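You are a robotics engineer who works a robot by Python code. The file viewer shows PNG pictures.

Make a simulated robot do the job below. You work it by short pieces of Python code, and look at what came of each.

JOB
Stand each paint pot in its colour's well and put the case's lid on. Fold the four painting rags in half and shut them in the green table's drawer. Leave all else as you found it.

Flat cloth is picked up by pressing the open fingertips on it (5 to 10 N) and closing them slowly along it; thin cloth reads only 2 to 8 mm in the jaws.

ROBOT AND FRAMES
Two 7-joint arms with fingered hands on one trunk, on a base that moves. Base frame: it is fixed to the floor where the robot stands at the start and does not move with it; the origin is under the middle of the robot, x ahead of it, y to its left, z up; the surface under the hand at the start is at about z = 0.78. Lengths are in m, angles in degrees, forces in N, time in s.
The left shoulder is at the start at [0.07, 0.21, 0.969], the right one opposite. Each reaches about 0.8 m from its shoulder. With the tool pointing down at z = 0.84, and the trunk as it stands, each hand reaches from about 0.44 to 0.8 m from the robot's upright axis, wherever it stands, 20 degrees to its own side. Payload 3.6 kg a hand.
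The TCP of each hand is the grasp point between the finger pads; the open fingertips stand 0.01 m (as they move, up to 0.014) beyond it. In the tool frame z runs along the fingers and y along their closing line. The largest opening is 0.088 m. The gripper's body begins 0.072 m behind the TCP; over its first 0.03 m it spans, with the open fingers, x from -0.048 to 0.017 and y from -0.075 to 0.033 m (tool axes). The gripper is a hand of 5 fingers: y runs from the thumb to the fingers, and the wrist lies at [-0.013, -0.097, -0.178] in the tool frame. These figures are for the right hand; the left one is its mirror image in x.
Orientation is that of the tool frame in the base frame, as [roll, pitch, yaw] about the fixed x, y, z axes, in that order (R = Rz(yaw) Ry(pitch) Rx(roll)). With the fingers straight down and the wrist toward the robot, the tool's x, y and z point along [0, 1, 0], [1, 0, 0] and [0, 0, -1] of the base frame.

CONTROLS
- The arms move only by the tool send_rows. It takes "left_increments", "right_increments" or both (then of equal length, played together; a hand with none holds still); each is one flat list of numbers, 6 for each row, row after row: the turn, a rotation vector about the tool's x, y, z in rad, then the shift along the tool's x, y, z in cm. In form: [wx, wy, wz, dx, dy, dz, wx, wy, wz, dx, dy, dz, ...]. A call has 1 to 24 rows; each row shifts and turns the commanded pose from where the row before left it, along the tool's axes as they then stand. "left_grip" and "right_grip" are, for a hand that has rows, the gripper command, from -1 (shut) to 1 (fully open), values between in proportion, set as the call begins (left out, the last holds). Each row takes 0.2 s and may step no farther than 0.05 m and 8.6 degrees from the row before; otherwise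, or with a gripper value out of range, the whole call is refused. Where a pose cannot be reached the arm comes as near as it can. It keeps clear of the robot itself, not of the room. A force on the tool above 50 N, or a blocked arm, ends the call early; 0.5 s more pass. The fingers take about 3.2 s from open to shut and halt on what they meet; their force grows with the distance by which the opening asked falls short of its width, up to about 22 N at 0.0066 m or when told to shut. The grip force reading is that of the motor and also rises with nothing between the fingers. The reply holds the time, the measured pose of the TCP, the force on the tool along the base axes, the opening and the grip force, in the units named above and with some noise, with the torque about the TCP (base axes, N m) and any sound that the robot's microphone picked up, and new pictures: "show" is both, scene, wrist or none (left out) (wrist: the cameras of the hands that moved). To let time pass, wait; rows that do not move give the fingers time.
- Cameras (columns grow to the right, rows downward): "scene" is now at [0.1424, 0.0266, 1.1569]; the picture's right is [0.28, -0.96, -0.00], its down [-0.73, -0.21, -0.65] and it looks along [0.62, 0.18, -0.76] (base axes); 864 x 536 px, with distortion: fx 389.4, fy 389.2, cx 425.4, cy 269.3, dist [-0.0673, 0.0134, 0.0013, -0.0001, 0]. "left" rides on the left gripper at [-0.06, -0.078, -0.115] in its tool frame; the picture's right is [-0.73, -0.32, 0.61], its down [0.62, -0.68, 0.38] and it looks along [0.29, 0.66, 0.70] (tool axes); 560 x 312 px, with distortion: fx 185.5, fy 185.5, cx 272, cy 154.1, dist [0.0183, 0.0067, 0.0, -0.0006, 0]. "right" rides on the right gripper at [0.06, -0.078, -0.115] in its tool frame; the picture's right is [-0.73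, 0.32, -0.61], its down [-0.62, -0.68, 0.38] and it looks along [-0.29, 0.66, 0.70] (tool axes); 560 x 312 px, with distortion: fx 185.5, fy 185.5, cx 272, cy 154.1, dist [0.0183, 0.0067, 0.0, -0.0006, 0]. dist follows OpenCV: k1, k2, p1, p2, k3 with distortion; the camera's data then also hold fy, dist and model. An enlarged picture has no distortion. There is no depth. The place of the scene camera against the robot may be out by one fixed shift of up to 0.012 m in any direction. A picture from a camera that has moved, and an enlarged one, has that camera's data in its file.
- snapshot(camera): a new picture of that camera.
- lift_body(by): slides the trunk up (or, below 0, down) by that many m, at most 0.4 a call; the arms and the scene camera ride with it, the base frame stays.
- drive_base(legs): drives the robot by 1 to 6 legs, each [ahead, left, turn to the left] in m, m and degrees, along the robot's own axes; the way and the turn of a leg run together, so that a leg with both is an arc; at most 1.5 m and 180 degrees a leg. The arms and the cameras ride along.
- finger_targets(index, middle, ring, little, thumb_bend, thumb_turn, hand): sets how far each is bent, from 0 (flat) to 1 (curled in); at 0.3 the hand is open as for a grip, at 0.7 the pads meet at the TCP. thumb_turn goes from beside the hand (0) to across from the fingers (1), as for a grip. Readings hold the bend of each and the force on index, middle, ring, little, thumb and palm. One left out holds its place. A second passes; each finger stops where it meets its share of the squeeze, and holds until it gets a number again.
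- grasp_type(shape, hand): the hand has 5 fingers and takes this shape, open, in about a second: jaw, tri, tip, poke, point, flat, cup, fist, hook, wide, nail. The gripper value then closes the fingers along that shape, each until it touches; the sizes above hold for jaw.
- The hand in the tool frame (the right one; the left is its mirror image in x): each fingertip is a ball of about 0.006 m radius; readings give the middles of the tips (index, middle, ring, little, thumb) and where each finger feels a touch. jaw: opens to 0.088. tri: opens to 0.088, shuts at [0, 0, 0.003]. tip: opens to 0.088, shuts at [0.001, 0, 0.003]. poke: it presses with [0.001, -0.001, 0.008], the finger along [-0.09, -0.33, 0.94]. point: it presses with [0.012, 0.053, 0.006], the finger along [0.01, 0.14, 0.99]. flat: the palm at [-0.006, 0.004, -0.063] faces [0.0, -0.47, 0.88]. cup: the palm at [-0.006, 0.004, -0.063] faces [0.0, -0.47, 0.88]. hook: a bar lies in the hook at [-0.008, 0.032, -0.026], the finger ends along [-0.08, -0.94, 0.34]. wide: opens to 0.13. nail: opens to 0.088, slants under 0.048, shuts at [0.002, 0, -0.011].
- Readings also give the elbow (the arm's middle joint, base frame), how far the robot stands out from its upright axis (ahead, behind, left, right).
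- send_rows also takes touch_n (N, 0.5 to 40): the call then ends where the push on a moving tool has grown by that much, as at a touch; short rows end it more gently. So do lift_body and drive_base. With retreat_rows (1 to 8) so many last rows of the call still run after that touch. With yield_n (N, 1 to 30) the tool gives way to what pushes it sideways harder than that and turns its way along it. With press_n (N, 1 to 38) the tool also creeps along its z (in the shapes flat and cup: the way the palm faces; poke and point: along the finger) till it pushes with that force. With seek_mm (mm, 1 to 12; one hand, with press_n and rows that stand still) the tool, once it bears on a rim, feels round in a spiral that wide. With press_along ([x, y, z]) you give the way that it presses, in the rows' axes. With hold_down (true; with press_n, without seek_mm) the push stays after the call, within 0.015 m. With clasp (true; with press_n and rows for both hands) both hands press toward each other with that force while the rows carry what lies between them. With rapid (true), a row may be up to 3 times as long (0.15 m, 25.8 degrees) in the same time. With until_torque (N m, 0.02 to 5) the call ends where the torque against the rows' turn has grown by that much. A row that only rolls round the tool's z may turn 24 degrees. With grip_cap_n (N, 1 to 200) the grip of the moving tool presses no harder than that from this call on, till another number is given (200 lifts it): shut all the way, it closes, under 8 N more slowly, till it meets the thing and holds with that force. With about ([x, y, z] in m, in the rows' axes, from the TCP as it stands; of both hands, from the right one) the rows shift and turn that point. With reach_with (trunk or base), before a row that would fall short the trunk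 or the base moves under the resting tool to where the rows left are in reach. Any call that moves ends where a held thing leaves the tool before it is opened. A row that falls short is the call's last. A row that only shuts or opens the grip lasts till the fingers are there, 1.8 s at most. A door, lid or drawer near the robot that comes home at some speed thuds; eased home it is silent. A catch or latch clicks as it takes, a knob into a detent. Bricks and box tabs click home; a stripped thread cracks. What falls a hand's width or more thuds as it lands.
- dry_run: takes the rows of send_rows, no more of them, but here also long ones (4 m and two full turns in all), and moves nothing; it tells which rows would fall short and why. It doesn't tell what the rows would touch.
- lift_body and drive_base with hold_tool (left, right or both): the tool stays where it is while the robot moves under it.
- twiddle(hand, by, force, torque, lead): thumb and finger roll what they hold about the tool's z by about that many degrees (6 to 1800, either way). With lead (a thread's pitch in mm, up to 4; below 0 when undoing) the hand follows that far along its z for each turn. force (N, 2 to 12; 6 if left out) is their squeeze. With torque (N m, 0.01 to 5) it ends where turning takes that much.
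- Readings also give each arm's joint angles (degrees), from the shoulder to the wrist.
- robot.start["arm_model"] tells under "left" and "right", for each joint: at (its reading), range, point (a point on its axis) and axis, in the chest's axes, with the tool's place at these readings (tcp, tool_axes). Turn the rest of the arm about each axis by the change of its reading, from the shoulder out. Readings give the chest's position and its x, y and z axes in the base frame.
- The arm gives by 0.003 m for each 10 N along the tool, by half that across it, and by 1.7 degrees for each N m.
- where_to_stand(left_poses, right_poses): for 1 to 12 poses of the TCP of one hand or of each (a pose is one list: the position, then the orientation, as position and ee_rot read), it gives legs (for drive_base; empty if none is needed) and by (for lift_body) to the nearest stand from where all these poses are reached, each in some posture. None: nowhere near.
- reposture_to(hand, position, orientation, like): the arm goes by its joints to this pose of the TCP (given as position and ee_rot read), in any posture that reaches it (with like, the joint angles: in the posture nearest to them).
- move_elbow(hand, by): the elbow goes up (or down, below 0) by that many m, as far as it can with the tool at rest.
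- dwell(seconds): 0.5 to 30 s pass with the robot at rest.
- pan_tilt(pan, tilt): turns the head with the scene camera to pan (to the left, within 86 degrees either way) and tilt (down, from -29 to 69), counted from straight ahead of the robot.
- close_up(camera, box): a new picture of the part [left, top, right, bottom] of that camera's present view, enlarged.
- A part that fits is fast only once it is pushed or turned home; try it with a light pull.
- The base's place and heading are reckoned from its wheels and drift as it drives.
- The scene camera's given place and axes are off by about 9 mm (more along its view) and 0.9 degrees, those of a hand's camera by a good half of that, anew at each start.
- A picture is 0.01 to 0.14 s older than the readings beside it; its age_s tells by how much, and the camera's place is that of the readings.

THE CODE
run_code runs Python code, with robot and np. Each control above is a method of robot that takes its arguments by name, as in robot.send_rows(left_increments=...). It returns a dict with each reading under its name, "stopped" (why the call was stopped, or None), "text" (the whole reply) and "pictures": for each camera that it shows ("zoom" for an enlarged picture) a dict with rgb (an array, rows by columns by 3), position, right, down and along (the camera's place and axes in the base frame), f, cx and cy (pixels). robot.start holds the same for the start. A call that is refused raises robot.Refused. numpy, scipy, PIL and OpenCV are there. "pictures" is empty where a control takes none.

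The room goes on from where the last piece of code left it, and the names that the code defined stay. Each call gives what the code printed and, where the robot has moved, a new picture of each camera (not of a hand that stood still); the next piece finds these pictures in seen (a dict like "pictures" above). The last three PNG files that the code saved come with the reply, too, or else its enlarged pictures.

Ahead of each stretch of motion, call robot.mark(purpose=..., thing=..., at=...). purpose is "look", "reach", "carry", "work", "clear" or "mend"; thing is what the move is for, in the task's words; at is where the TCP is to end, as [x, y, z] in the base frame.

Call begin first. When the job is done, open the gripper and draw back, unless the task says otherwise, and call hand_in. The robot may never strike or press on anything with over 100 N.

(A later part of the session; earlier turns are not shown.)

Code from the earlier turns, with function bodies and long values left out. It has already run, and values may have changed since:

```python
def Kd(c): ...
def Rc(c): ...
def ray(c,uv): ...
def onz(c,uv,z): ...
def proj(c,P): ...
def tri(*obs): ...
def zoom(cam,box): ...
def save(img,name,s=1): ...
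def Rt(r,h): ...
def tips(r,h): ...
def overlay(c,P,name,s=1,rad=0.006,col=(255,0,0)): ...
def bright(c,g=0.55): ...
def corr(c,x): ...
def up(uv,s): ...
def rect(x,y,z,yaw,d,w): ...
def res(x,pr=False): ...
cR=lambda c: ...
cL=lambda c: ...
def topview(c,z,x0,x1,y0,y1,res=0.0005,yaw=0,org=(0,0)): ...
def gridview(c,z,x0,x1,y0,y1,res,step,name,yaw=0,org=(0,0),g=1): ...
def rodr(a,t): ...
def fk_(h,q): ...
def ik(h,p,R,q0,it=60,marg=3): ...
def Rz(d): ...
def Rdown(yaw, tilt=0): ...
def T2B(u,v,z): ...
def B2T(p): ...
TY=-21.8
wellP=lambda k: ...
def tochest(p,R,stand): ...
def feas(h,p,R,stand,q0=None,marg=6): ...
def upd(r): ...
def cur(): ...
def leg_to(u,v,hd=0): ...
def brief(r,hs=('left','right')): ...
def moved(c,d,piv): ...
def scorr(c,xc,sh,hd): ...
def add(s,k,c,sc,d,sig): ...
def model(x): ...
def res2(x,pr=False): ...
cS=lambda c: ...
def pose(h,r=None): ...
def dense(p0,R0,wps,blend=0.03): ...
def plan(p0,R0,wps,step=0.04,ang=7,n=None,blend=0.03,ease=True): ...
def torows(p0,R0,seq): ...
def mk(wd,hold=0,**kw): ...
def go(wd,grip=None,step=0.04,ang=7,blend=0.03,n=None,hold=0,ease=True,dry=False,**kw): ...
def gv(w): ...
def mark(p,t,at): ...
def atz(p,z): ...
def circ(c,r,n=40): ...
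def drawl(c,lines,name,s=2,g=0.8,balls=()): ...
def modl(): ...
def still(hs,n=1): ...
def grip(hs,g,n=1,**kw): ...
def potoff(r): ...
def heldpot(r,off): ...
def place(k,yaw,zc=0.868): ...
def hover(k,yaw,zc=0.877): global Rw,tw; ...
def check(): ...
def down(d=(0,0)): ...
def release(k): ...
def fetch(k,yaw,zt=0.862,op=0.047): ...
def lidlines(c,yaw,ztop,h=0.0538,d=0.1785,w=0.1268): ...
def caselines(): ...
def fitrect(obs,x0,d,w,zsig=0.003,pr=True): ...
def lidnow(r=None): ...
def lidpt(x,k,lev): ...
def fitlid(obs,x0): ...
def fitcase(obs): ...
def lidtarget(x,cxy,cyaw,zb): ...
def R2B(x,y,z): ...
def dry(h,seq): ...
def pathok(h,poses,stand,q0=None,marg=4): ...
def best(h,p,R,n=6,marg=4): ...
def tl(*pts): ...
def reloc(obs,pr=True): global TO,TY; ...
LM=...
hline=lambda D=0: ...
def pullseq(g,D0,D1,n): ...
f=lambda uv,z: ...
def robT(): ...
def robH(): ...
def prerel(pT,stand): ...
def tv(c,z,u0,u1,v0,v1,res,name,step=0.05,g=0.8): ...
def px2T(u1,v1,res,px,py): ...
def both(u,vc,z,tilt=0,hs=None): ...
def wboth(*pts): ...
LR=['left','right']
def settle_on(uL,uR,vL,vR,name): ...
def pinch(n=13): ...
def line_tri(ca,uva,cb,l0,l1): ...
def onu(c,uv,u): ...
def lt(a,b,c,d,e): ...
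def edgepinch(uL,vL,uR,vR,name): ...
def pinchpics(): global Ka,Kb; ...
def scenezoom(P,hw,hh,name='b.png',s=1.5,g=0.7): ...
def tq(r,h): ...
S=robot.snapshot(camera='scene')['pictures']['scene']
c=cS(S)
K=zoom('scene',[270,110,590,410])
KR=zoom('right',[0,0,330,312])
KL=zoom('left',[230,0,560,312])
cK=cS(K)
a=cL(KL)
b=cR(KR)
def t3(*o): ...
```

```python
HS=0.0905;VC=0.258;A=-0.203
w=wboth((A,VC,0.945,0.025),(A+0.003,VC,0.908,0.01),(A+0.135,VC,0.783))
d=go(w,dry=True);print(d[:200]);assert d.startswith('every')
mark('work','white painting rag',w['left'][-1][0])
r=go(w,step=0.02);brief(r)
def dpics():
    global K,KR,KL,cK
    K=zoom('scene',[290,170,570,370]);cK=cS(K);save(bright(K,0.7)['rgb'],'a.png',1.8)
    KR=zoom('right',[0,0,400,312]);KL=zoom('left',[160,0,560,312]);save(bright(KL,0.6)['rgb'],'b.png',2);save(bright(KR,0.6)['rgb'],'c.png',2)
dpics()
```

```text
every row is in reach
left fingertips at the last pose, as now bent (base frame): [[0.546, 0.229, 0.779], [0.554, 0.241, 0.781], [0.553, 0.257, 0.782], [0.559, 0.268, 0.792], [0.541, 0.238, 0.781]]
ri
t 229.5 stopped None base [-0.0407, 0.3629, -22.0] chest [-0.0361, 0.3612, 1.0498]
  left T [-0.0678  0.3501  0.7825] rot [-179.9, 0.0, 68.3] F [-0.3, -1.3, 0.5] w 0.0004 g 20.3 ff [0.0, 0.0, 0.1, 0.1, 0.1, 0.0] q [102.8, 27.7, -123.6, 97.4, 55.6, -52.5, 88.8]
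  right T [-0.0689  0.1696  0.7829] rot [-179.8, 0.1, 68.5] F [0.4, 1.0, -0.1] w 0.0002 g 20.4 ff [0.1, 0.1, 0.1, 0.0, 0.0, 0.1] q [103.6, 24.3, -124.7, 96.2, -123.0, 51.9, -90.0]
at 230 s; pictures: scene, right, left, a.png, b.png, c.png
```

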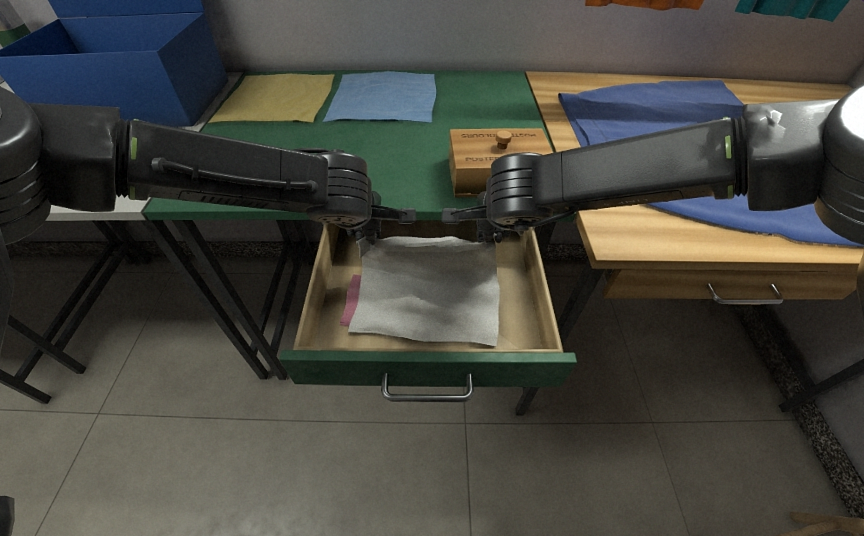

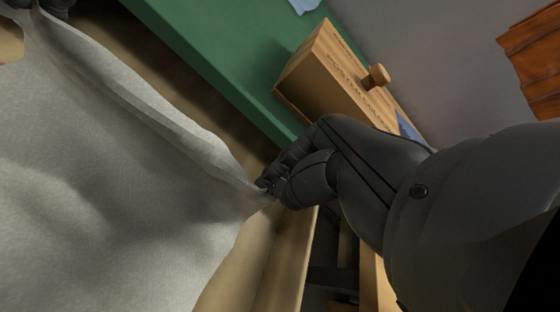

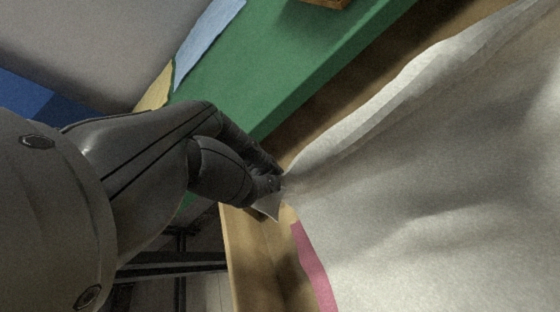

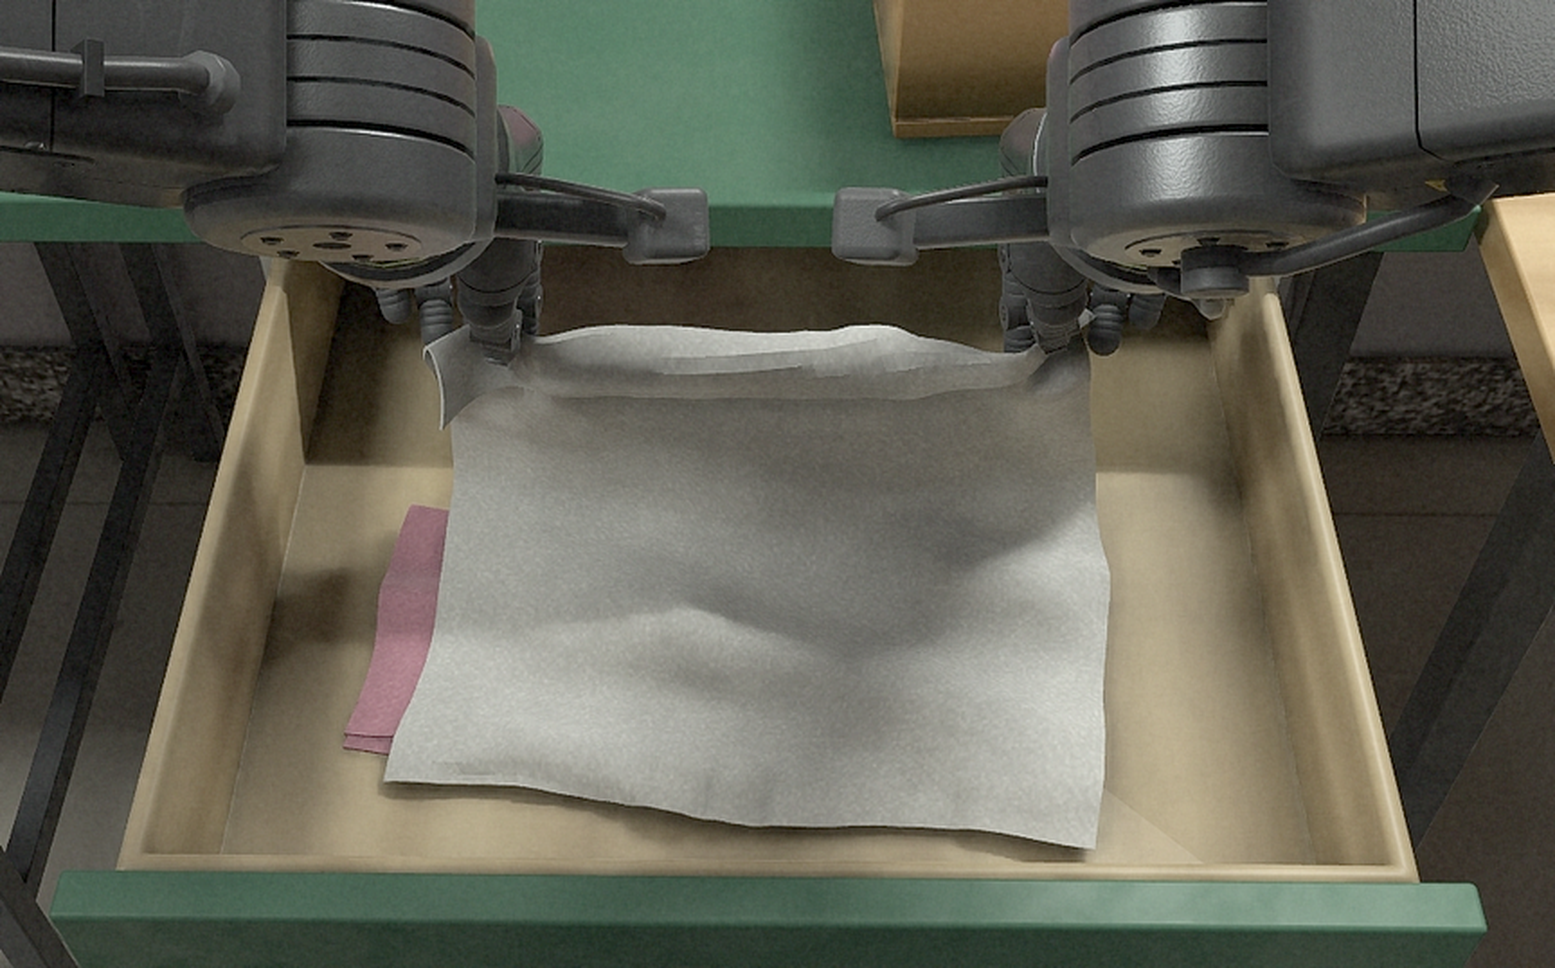

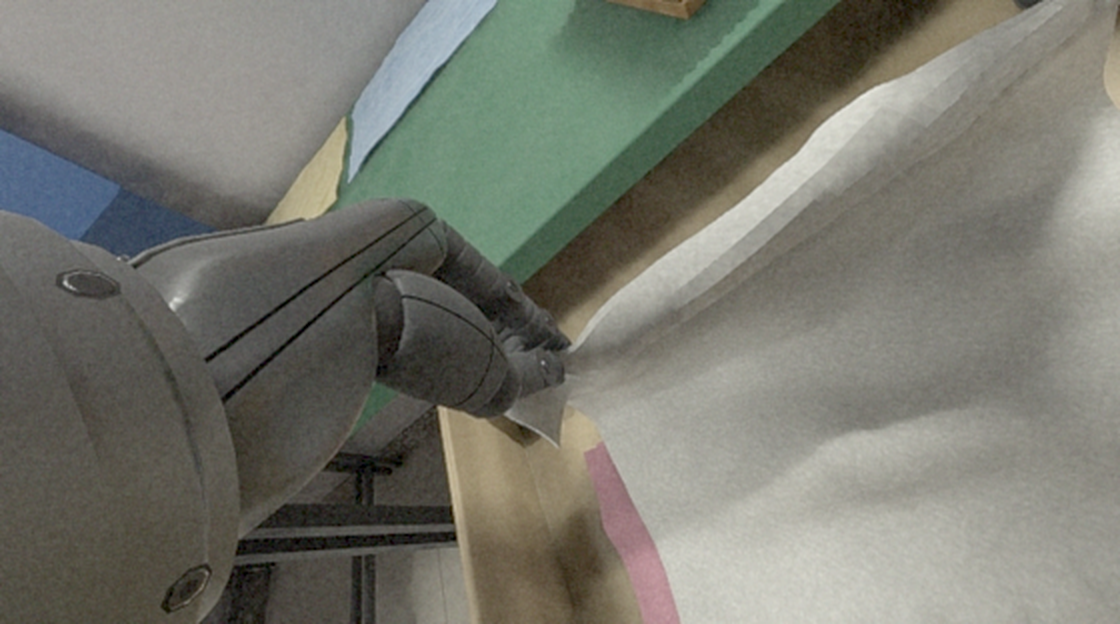

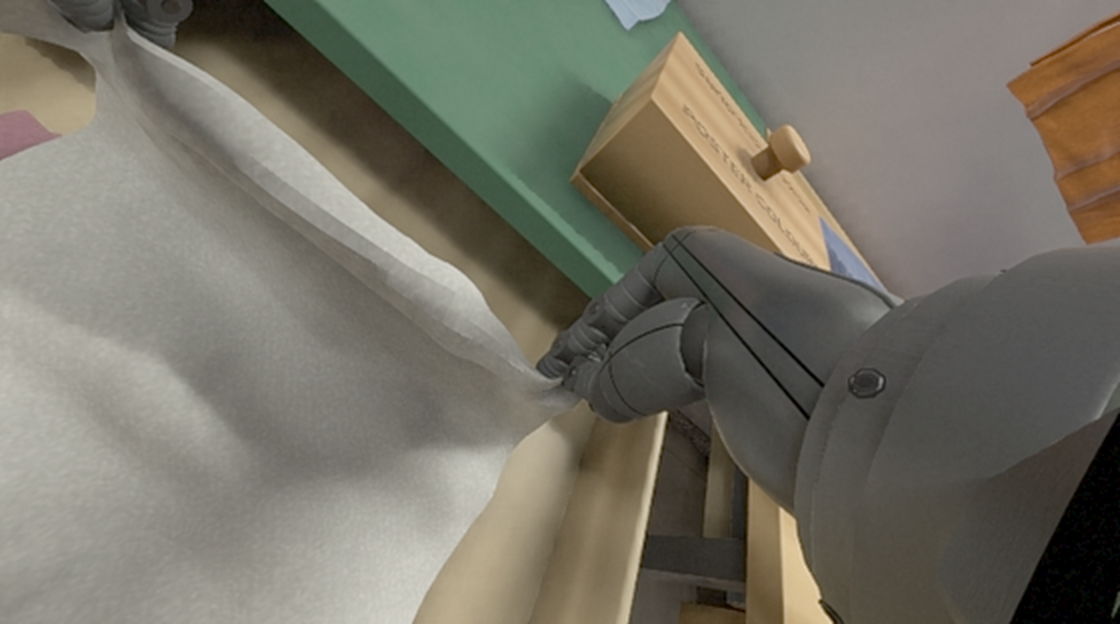

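```python
for uv in [(384,781),(560,795),(760,826),(950,830),(1096,849)]: print(B2T(onz(cK,up(uv,1.8),0.685)),B2T(onz(cK,up(uv,1.8),0.69)))
for uv in [(52,917),(1488,931)]: print(B2T(onz(cK,up(uv,1.8),0.749)))
P,e=tri((cK,up((441,430),1.8)),(cL(KL),up((559,447),2)));print(B2T(P),e)
```

```text
[-0.1849  0.3895  0.685 ] [-0.1878  0.3883  0.69  ]
[-0.1896  0.329   0.685 ] [-0.1926  0.3284  0.69  ]
[-0.2007  0.2611  0.685 ] [-0.2035  0.2611  0.69  ]
[-0.2015  0.1976  0.685 ] [-0.2043  0.1981  0.69  ]
[-0.208   0.1495  0.685 ] [-0.2108  0.1505  0.69  ]
[-0.2684  0.463   0.749 ]
[-0.268   0.0536  0.749 ]
[-0.0866  0.3728  0.7548] [0.0002, 0.0002]
at 230 s; pictures: none, as the robot has not moved
```

```python
R0=Rdown(TY)
w={'left':[(T2B(-0.125,0.352,0.772),R0,0.03),(T2B(-0.165,0.355,0.735),R0)],
   'right':[(T2B(-0.145,0.173,0.778),R0,0.03),(T2B(-0.198,0.177,0.738),R0)]}
d=go(w,dry=True);print(d[:100]);assert d.startswith('every')
mark('work','white painting rag',w['left'][-1][0])
r=go(w,step=0.02);brief(r);dpics()
```

```text
every row is in reach
left fingertips at the last pose, as now bent (base frame): [[0.458, 0.27, 0.7
t 232.0 stopped None base [-0.0407, 0.3629, -22.0] chest [-0.0365, 0.3614, 1.0505]
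  left T [-0.1651  0.3554  0.7349] rot [180.0, 0.1, 68.3] F [-1.2, -1.6, 0.7] w 0.0004 g 19.6 ff [0.0, 0.0, 0.0, 0.0, 0.0, 0.0] q [97.6, 33.3, -126.2, 117.3, 37.7, -62.5, 106.6]
  right T [-0.1971  0.1775  0.7378] rot [180.0, 0.1, 68.0] F [1.3, 0.8, 0.4] w 0.0002 g 20.3 ff [0.0, 0.0, 0.1, 0.0, 0.0, 0.0] q [98.6, 27.6, -126.9, 121.6, -142.0, 67.9, -66.1]
at 232 s; pictures: scene, right, left, a.png, b.png, c.png
```

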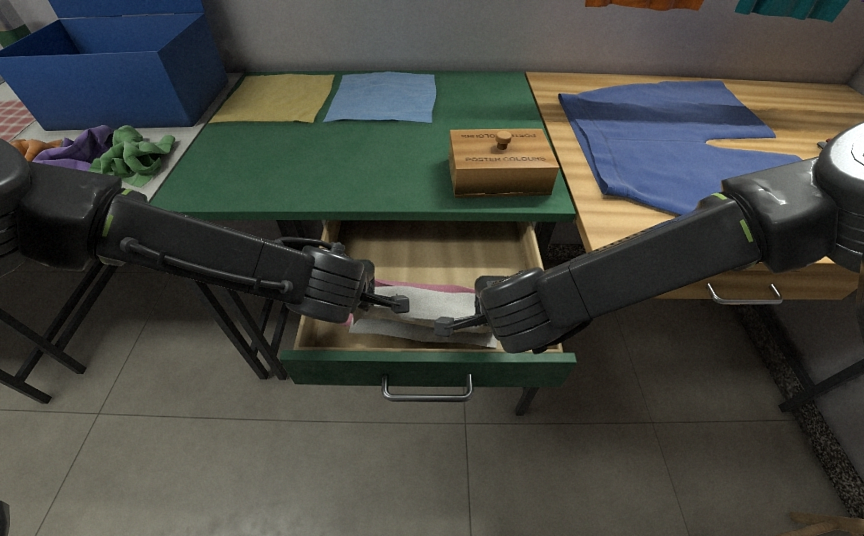

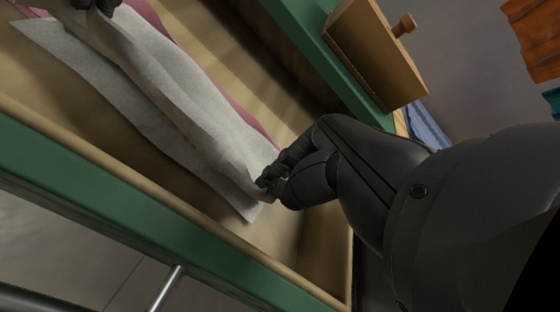

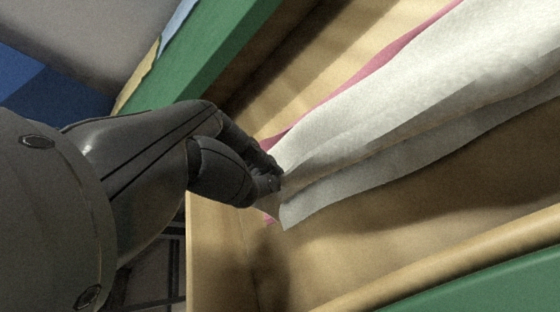

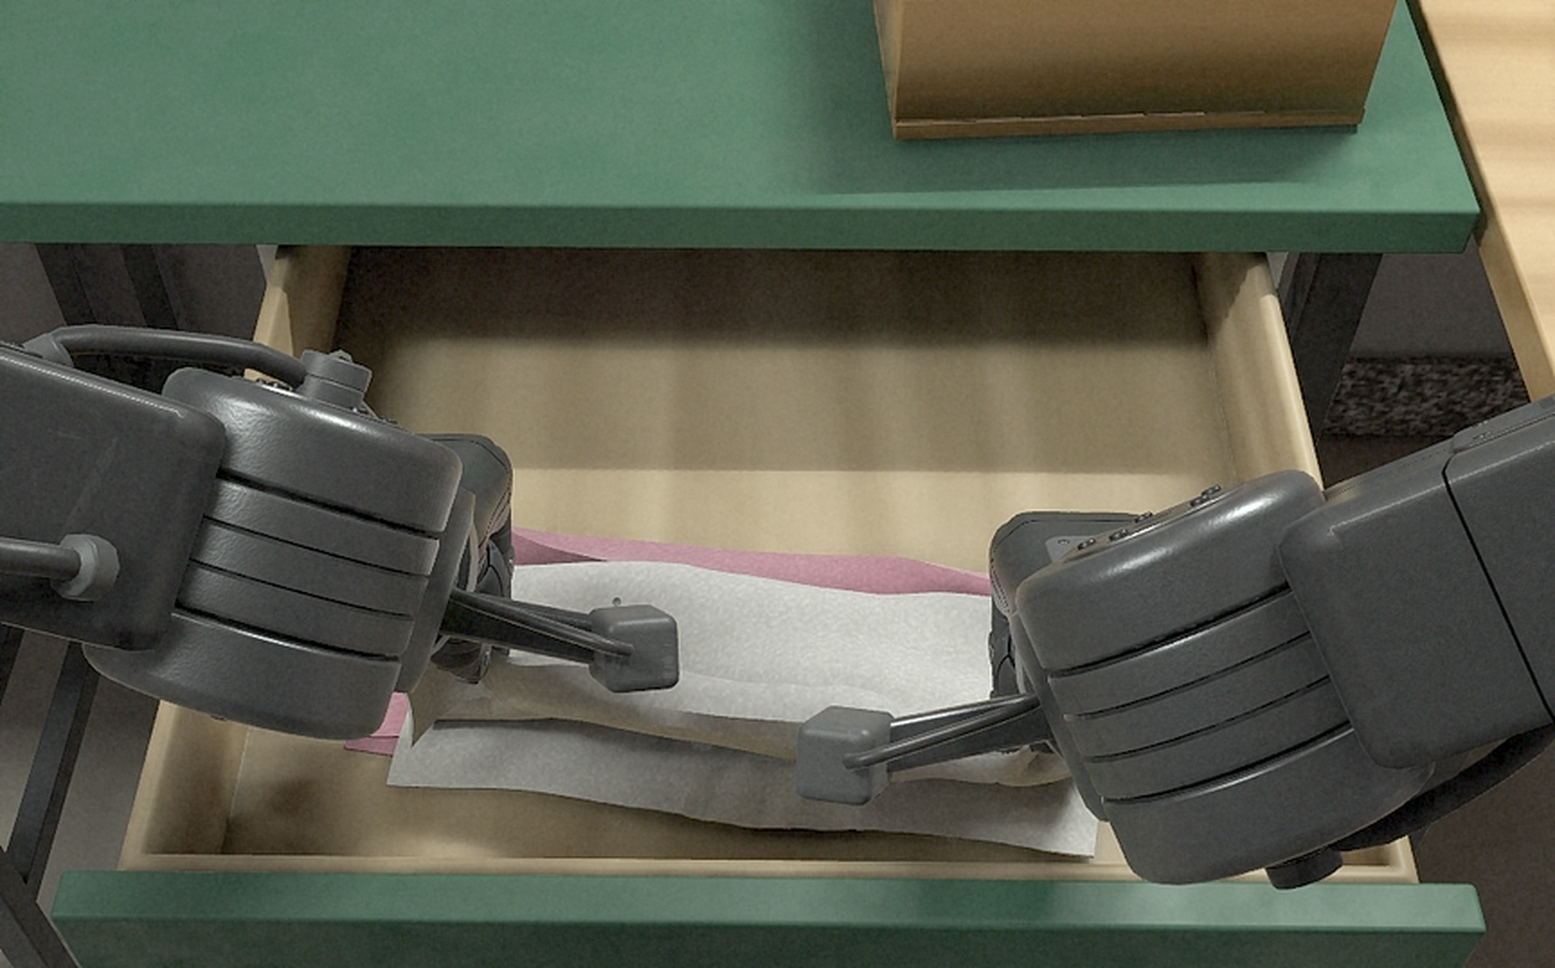

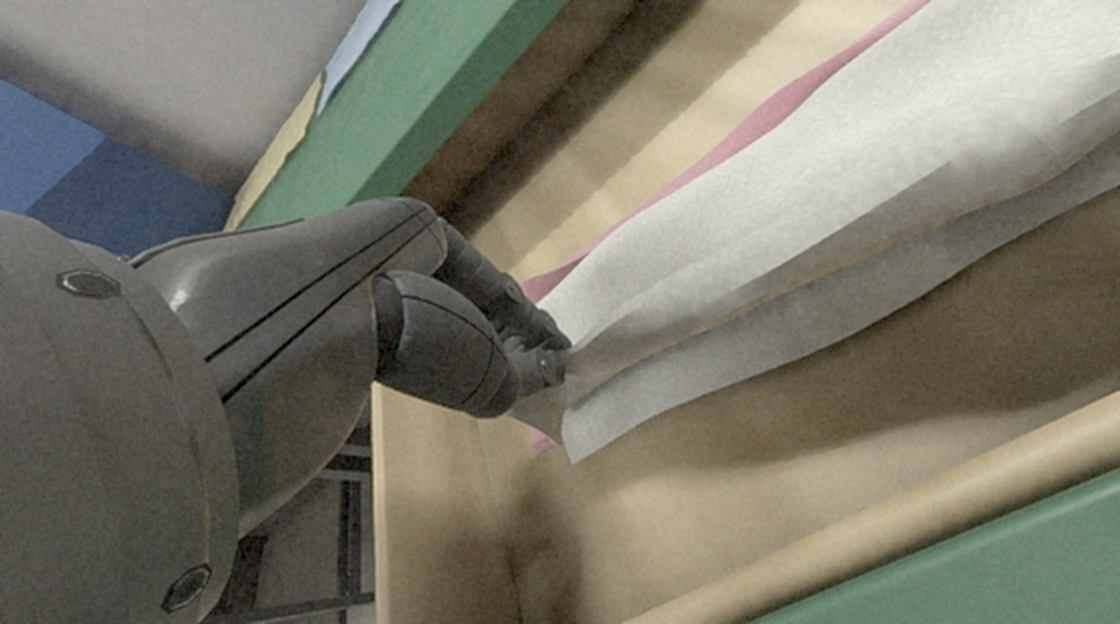

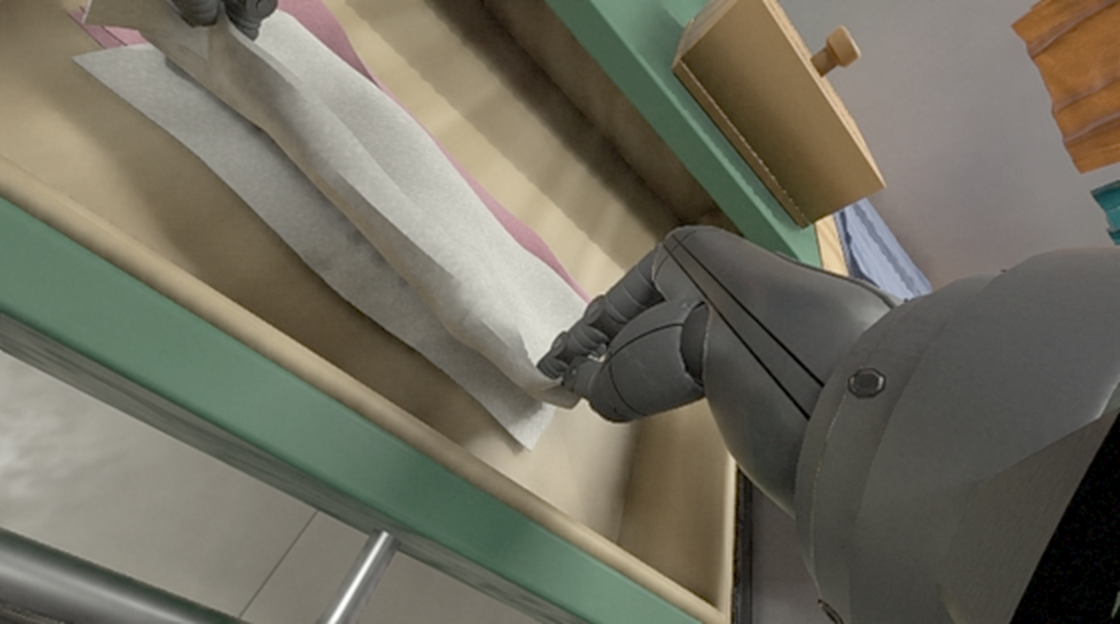

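```python
a=cL(KL);b=cR(KR)
def t3(*o):
    P,e=tri(*[(c,up(uv,1.8 if c is cK else 2)) for c,uv in o]);print(B2T(P),e)
t3((cK,(387,785)),(a,(572,464)),(b,(73,58)))
t3((cK,(1094,856)),(b,(531,450)))
t3((cK,(413,748)),(a,(560,446)))
# flap edge: rays of left/right cameras against the edge's line in the scene picture
for c,uv,l0,l1 in [(a,(700,335),(500,716),(620,728)),(a,(850,268),(620,728),(790,760)),(b,(268,132),(500,716),(620,728)),(b,(350,222),(620,728),(790,760)),(b,(440,322),(790,762),(960,785)),(b,(520,385),(960,785),(1030,786))]:
    print('flap',B2T(line_tri(c,up(uv,2),cK,up(l0,1.8),up(l1,1.8))))
for c,uv,l0,l1 in [(a,(740,380),(500,789),(620,803)),(a,(950,277),(700,820),(790,829)),(b,(200,160),(500,789),(620,803)),(b,(330,288),(700,820),(790,829)),(b,(440,366),(880,830),(1000,840))]:
    print('bottom',B2T(line_tri(c,up(uv,2),cK,up(l0,1.8),up(l1,1.8))))
for c,uv,l0,l1 in [(a,(700,180),(560,563),(660,562)),(a,(860,55),(700,567),(850,592)),(b,(420,140),(700,567),(850,592))]:
    print('fold',B2T(line_tri(c,up(uv,2),cK,up(l0,1.8),up(l1,1.8))))
```

```text
[-0.1831  0.3898  0.6811] [0.0007, 0.0005, 0.0004]
[-0.2112  0.1506  0.6878] [0.0007, 0.0007]
[-0.1852  0.3767  0.7086] [0.0008, 0.0008]
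flap [-0.1852  0.3041  0.7203]
flap [-0.1949  0.2597  0.7207]
flap [-0.2426  0.2692  0.8066]
flap [-0.1631  0.288   0.6783]
flap [-0.2171  0.2297  0.7478]
flap [-0.1667  0.1589  0.6557]
bottom [-0.1933  0.3043  0.6858]
bottom [-0.198   0.229   0.6748]
bottom [-0.1821  0.3437  0.6744]
bottom [-0.2027  0.2692  0.6903]
bottom [-0.1917  0.2089  0.6658]
fold [-0.047   0.2439  0.6312]
fold [-0.1361  0.2053  0.7233]
fold [-0.0812  0.3021  0.6755]
at 232 s; pictures: none, as the robot has not moved
```

```python
w={'left':[(T2B(-0.162,0.358,0.709),Rdown(TY,-3))],'right':[(T2B(-0.201,0.179,0.711),Rdown(TY,-8))]}
d=go(w,dry=True);print(d[:100]);assert d.startswith('every')
mark('work','white painting rag',w['left'][-1][0])
r=go(w,step=0.012,touch_n=4);brief(r)
if not r['stopped']:
    mark('clear','white painting rag',T2B(-0.16,0.365,0.76))
    r=grip(LR,gv(0.034),1);brief(r)
dpics()
```

```text
every row is in reach
left fingertips at the last pose, as now bent (base frame): [[0.462, 0.271, 0.
t 233.8 stopped None base [-0.0407, 0.3629, -22.0] chest [-0.0365, 0.3614, 1.0489]
  left T [-0.1619  0.3575  0.7091] rot [-177.2, 0.2, 68.3] F [-1.5, -2.5, 1.3] w 0.0004 g 20.0 ff [0.1, 0.0, 0.0, 0.0, 0.0, 0.0] q [93.0, 33.6, -124.1, 112.9, 38.8, -60.5, 102.6]
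  right T [-0.2015  0.1793  0.711 ] rot [-172.1, -0.1, 68.1] F [2.6, 1.9, 1.1] w 0.0002 g 19.5 ff [0.0, 0.1, 0.0, 0.0, 0.0, 0.0] q [97.5, 26.0, -127.9, 116.1, -133.9, 61.1, -71.1]
t 235.2 stopped None base [-0.0407, 0.3629, -22.0] chest [-0.0364, 0.3614, 1.0489]
  left T [-0.1615  0.358   0.7091] rot [-177.2, 0.1, 68.3] F [0.2, -0.4, 0.4] w 0.0325 g 0.1 ff [0.0, 0.0, 0.1, 0.0, 0.0, 0.0] q [93.0, 33.6, -124.2, 112.9, 38.7, -60.5, 102.6]
  right T [-0.2017  0.1783  0.7111] rot [-172.0, -0.1, 68.1] F [0.7, -0.1, 1.2] w 0.0355 g 0.1 ff [0.0, 0.0, 0.1, 0.1, 0.1, 0.1] q [97.5, 26.2, -127.9, 116.2, -133.8, 61.1, -71.2]
at 235 s; pictures: scene, right, left, a.png, b.png, c.png
```

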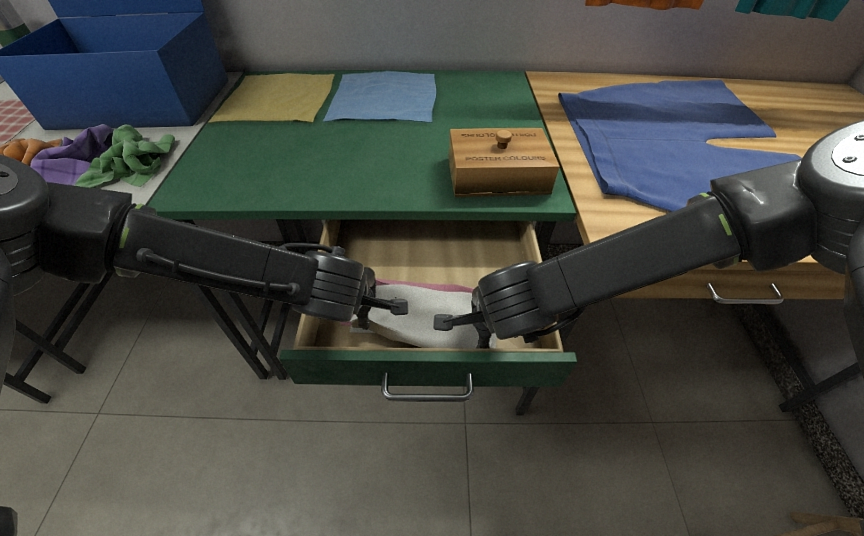

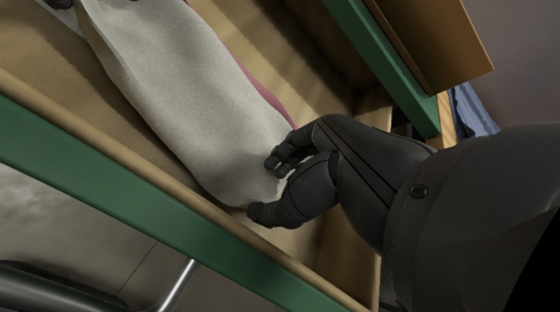

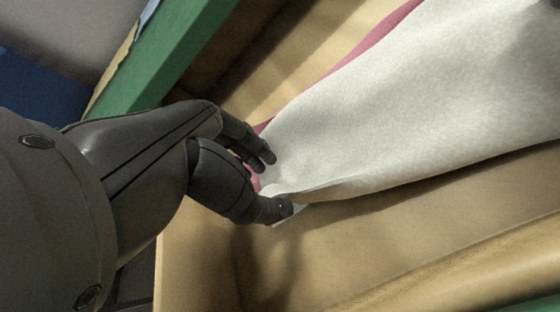

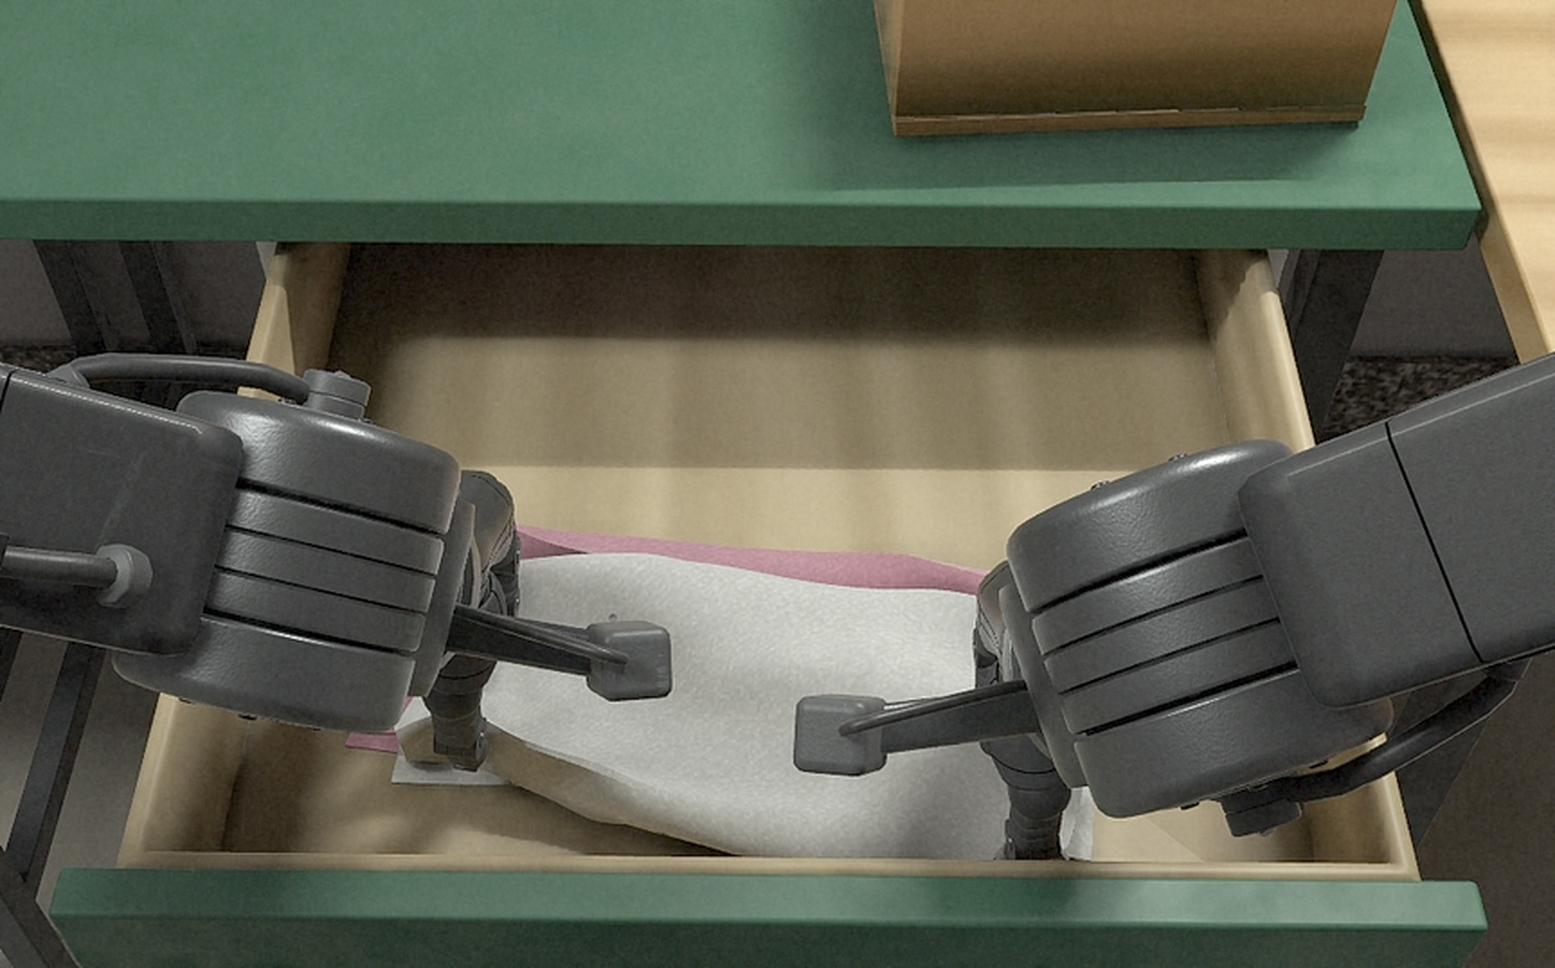

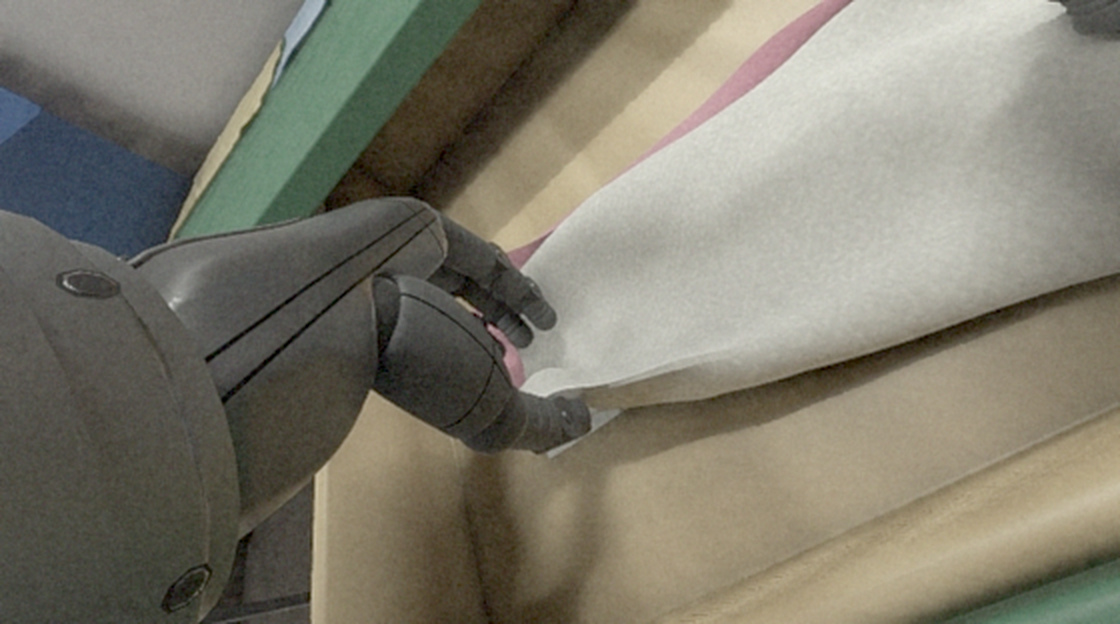

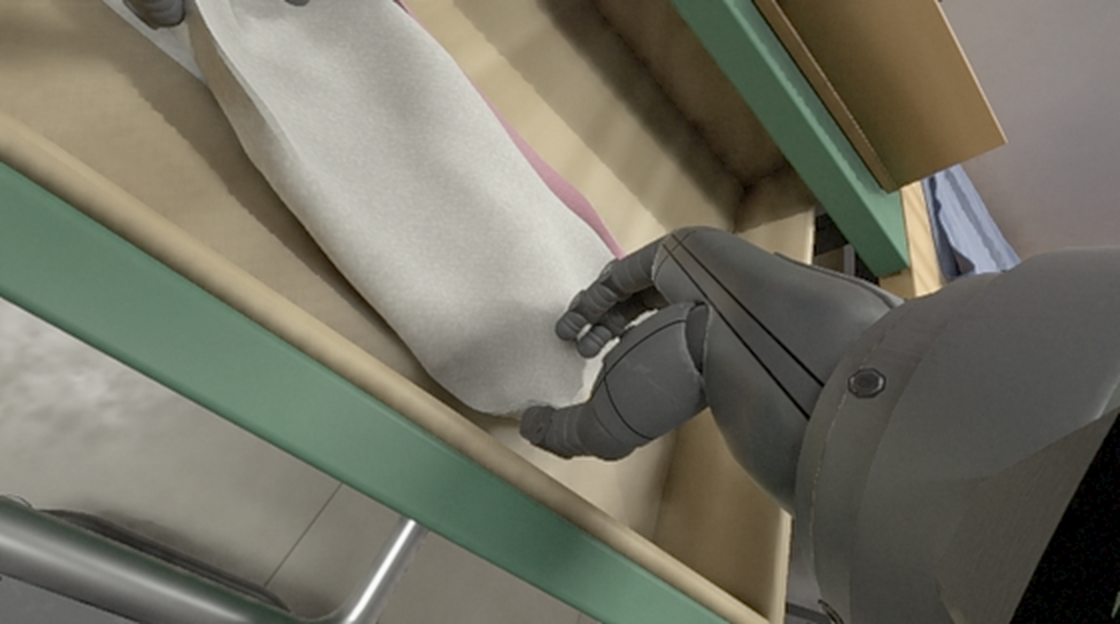

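```python
rt=robT()
w={'left':[(T2B(-0.16,0.36,0.75),Rdown(TY,-3),0.03),(T2B(-0.12,0.352,0.84),Rdown(TY),0.04),(T2B(rt[0]+0.62,rt[1]+0.095,0.88),Rdown(TY))],
   'right':[(T2B(-0.197,0.178,0.752),Rdown(TY,-8),0.03),(T2B(-0.14,0.165,0.84),Rdown(TY),0.04),(T2B(rt[0]+0.62,rt[1]-0.095,0.88),Rdown(TY))]}
d=go(w,dry=True);print(d[:100]);assert d.startswith('every')
mark('clear','white painting rag',w['left'][-1][0])
r=go(w,step=0.03);brief(r);dpics()
```

```text
every row is in reach
left fingertips at the last pose, as now bent (base frame): [[0.59, 0.208, 0.8
t 237.9 stopped None base [-0.0407, 0.3629, -22.0] chest [-0.0361, 0.3611, 1.0506]
  left T [-0.0378  0.3467  0.8799] rot [-179.8, -0.1, 67.9] F [0.5, -0.4, 0.3] w 0.0325 g 0.2 ff [0.1, 0.1, 0.1, 0.1, 0.0, 0.0] q [108.2, 28.3, -114.1, 91.3, 69.7, -58.8, 72.2]
  right T [-0.037   0.1583  0.8802] rot [180.0, -0.1, 68.3] F [-0.5, 0.1, -0.3] w 0.0355 g 0.1 ff [0.0, 0.0, 0.0, 0.1, 0.0, 0.1] q [112.0, 26.0, -119.9, 90.9, -107.3, 54.6, -106.0]
at 238 s; pictures: scene, right, left, a.png, b.png, c.png
```

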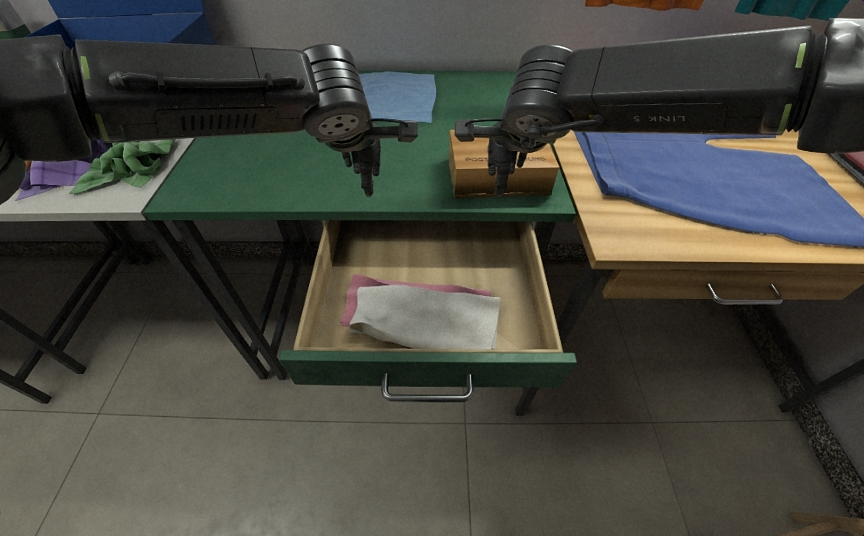

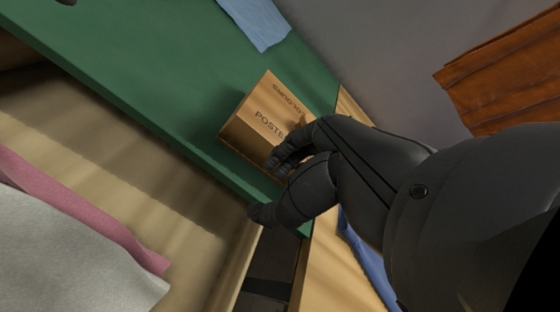

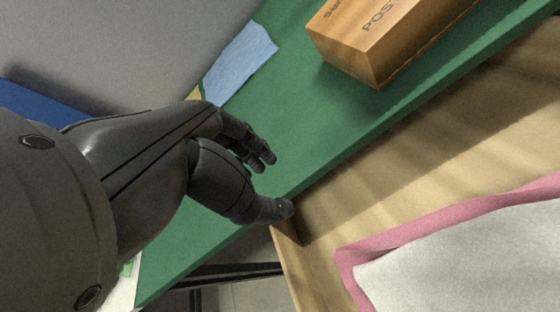

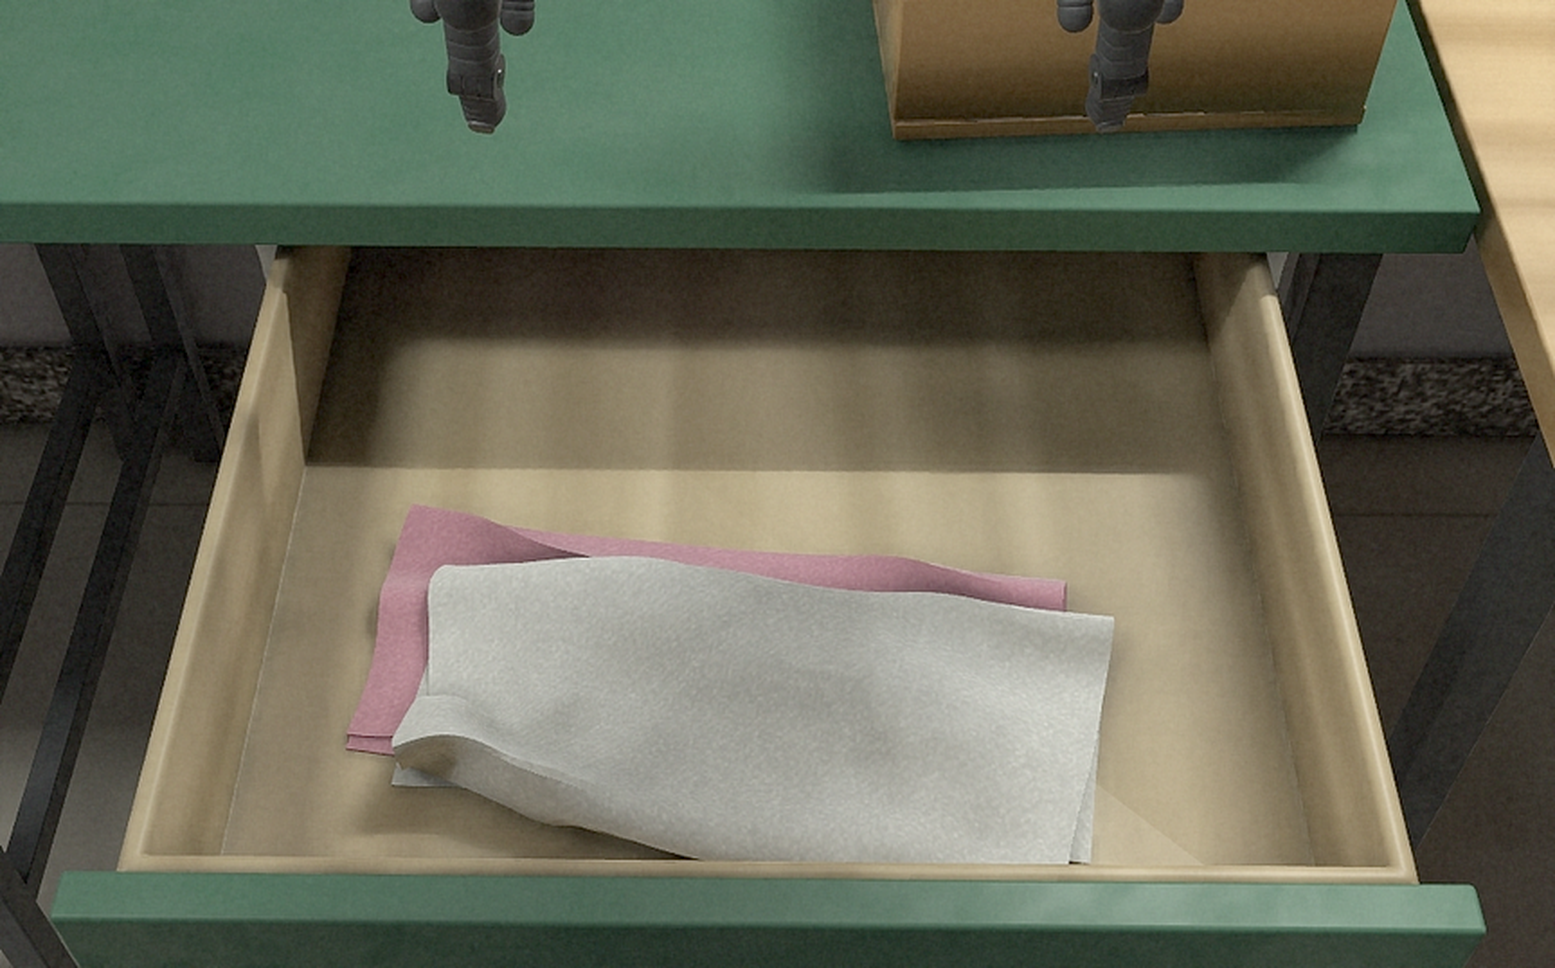

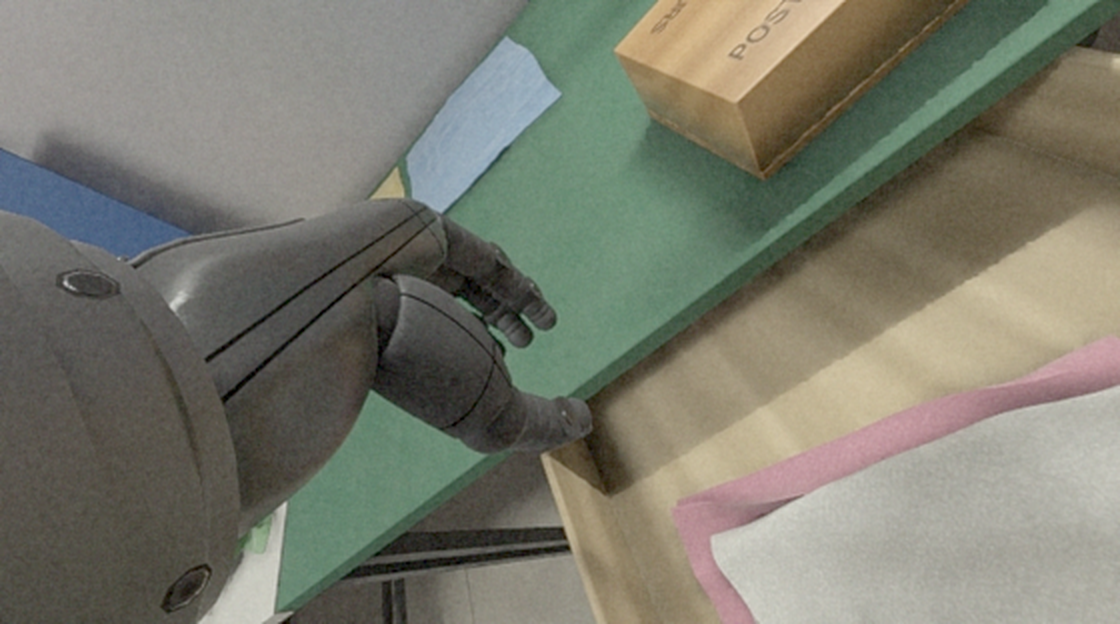

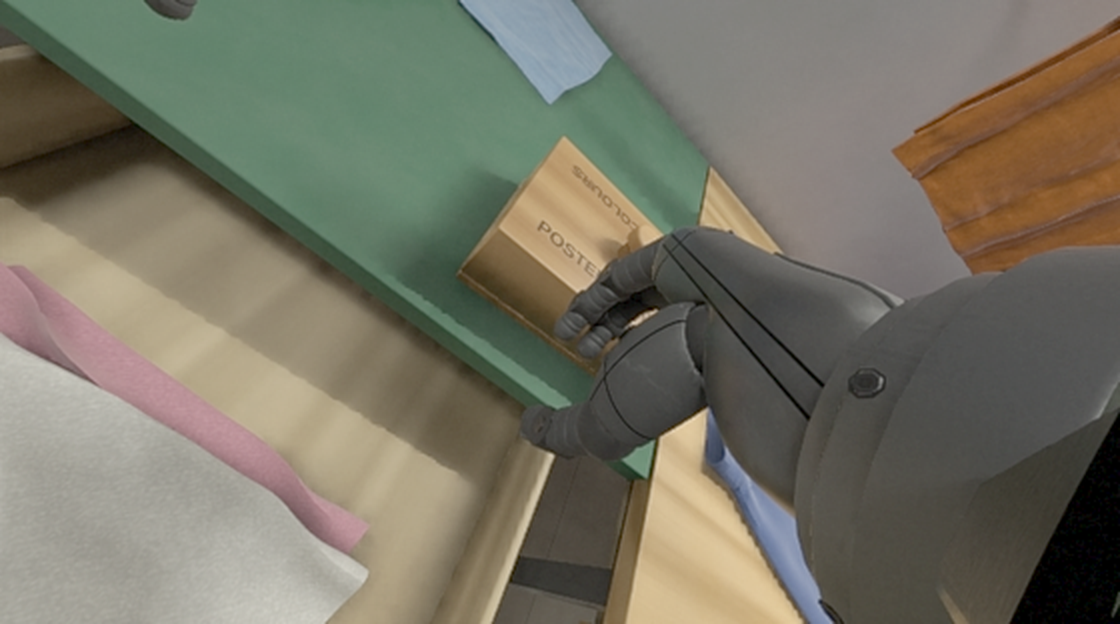

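```python
mark('reach','blue painting rag',T2B(0.34,0.472,0.7925))
r=upd(robot.drive_base(legs=[leg_to(-0.375,0.378)]));brief(r);print(robT(),robH())
S=robot.snapshot(camera='scene')['pictures']['scene'];save(bright(S,0.8)['rgb'],'b.png',1.5)
c=cS(S)
for k in LM: print(k,proj(c,T2B(*LM[k]))[0]*1.5)
```

```text
t 240.7 stopped None base [0.2573, 0.3753, -22.0] chest [0.261, 0.3717, 1.0506]
  left T [0.2348 0.465  0.8796] rot [-179.9, -0.1, 67.8] F [-0.3, 0.0, -0.1] w 0.0325 g 0.0 ff [0.1, 0.1, 0.0, 0.0, 0.0, 0.1] q [108.1, 28.3, -114.1, 91.3, 69.5, -58.7, 72.3]
  right T [0.2344 0.276  0.8805] rot [179.9, -0.1, 68.1] F [-0.2, -0.1, -0.6] w 0.0355 g 0.0 ff [0.0, 0.1, 0.0, 0.1, 0.1, 0.0] q [112.1, 26.1, -119.9, 91.1, -107.5, 54.6, -105.9]
[-0.3854  0.3746  0.    ] -0.24117197842589988
cFR [1061.4422  525.8865]
cFL [201.767  524.5555]
cBR [889.3809 183.5452]
hl [704.2503 591.6892]
hr [832.2661 591.6341]
rl [702.1126 557.4684]
rr [825.4456 557.6076]
pL [504.387  927.4983]
pR [1133.0209  918.7245]
at 241 s; pictures: scene, right, left, b.png
```

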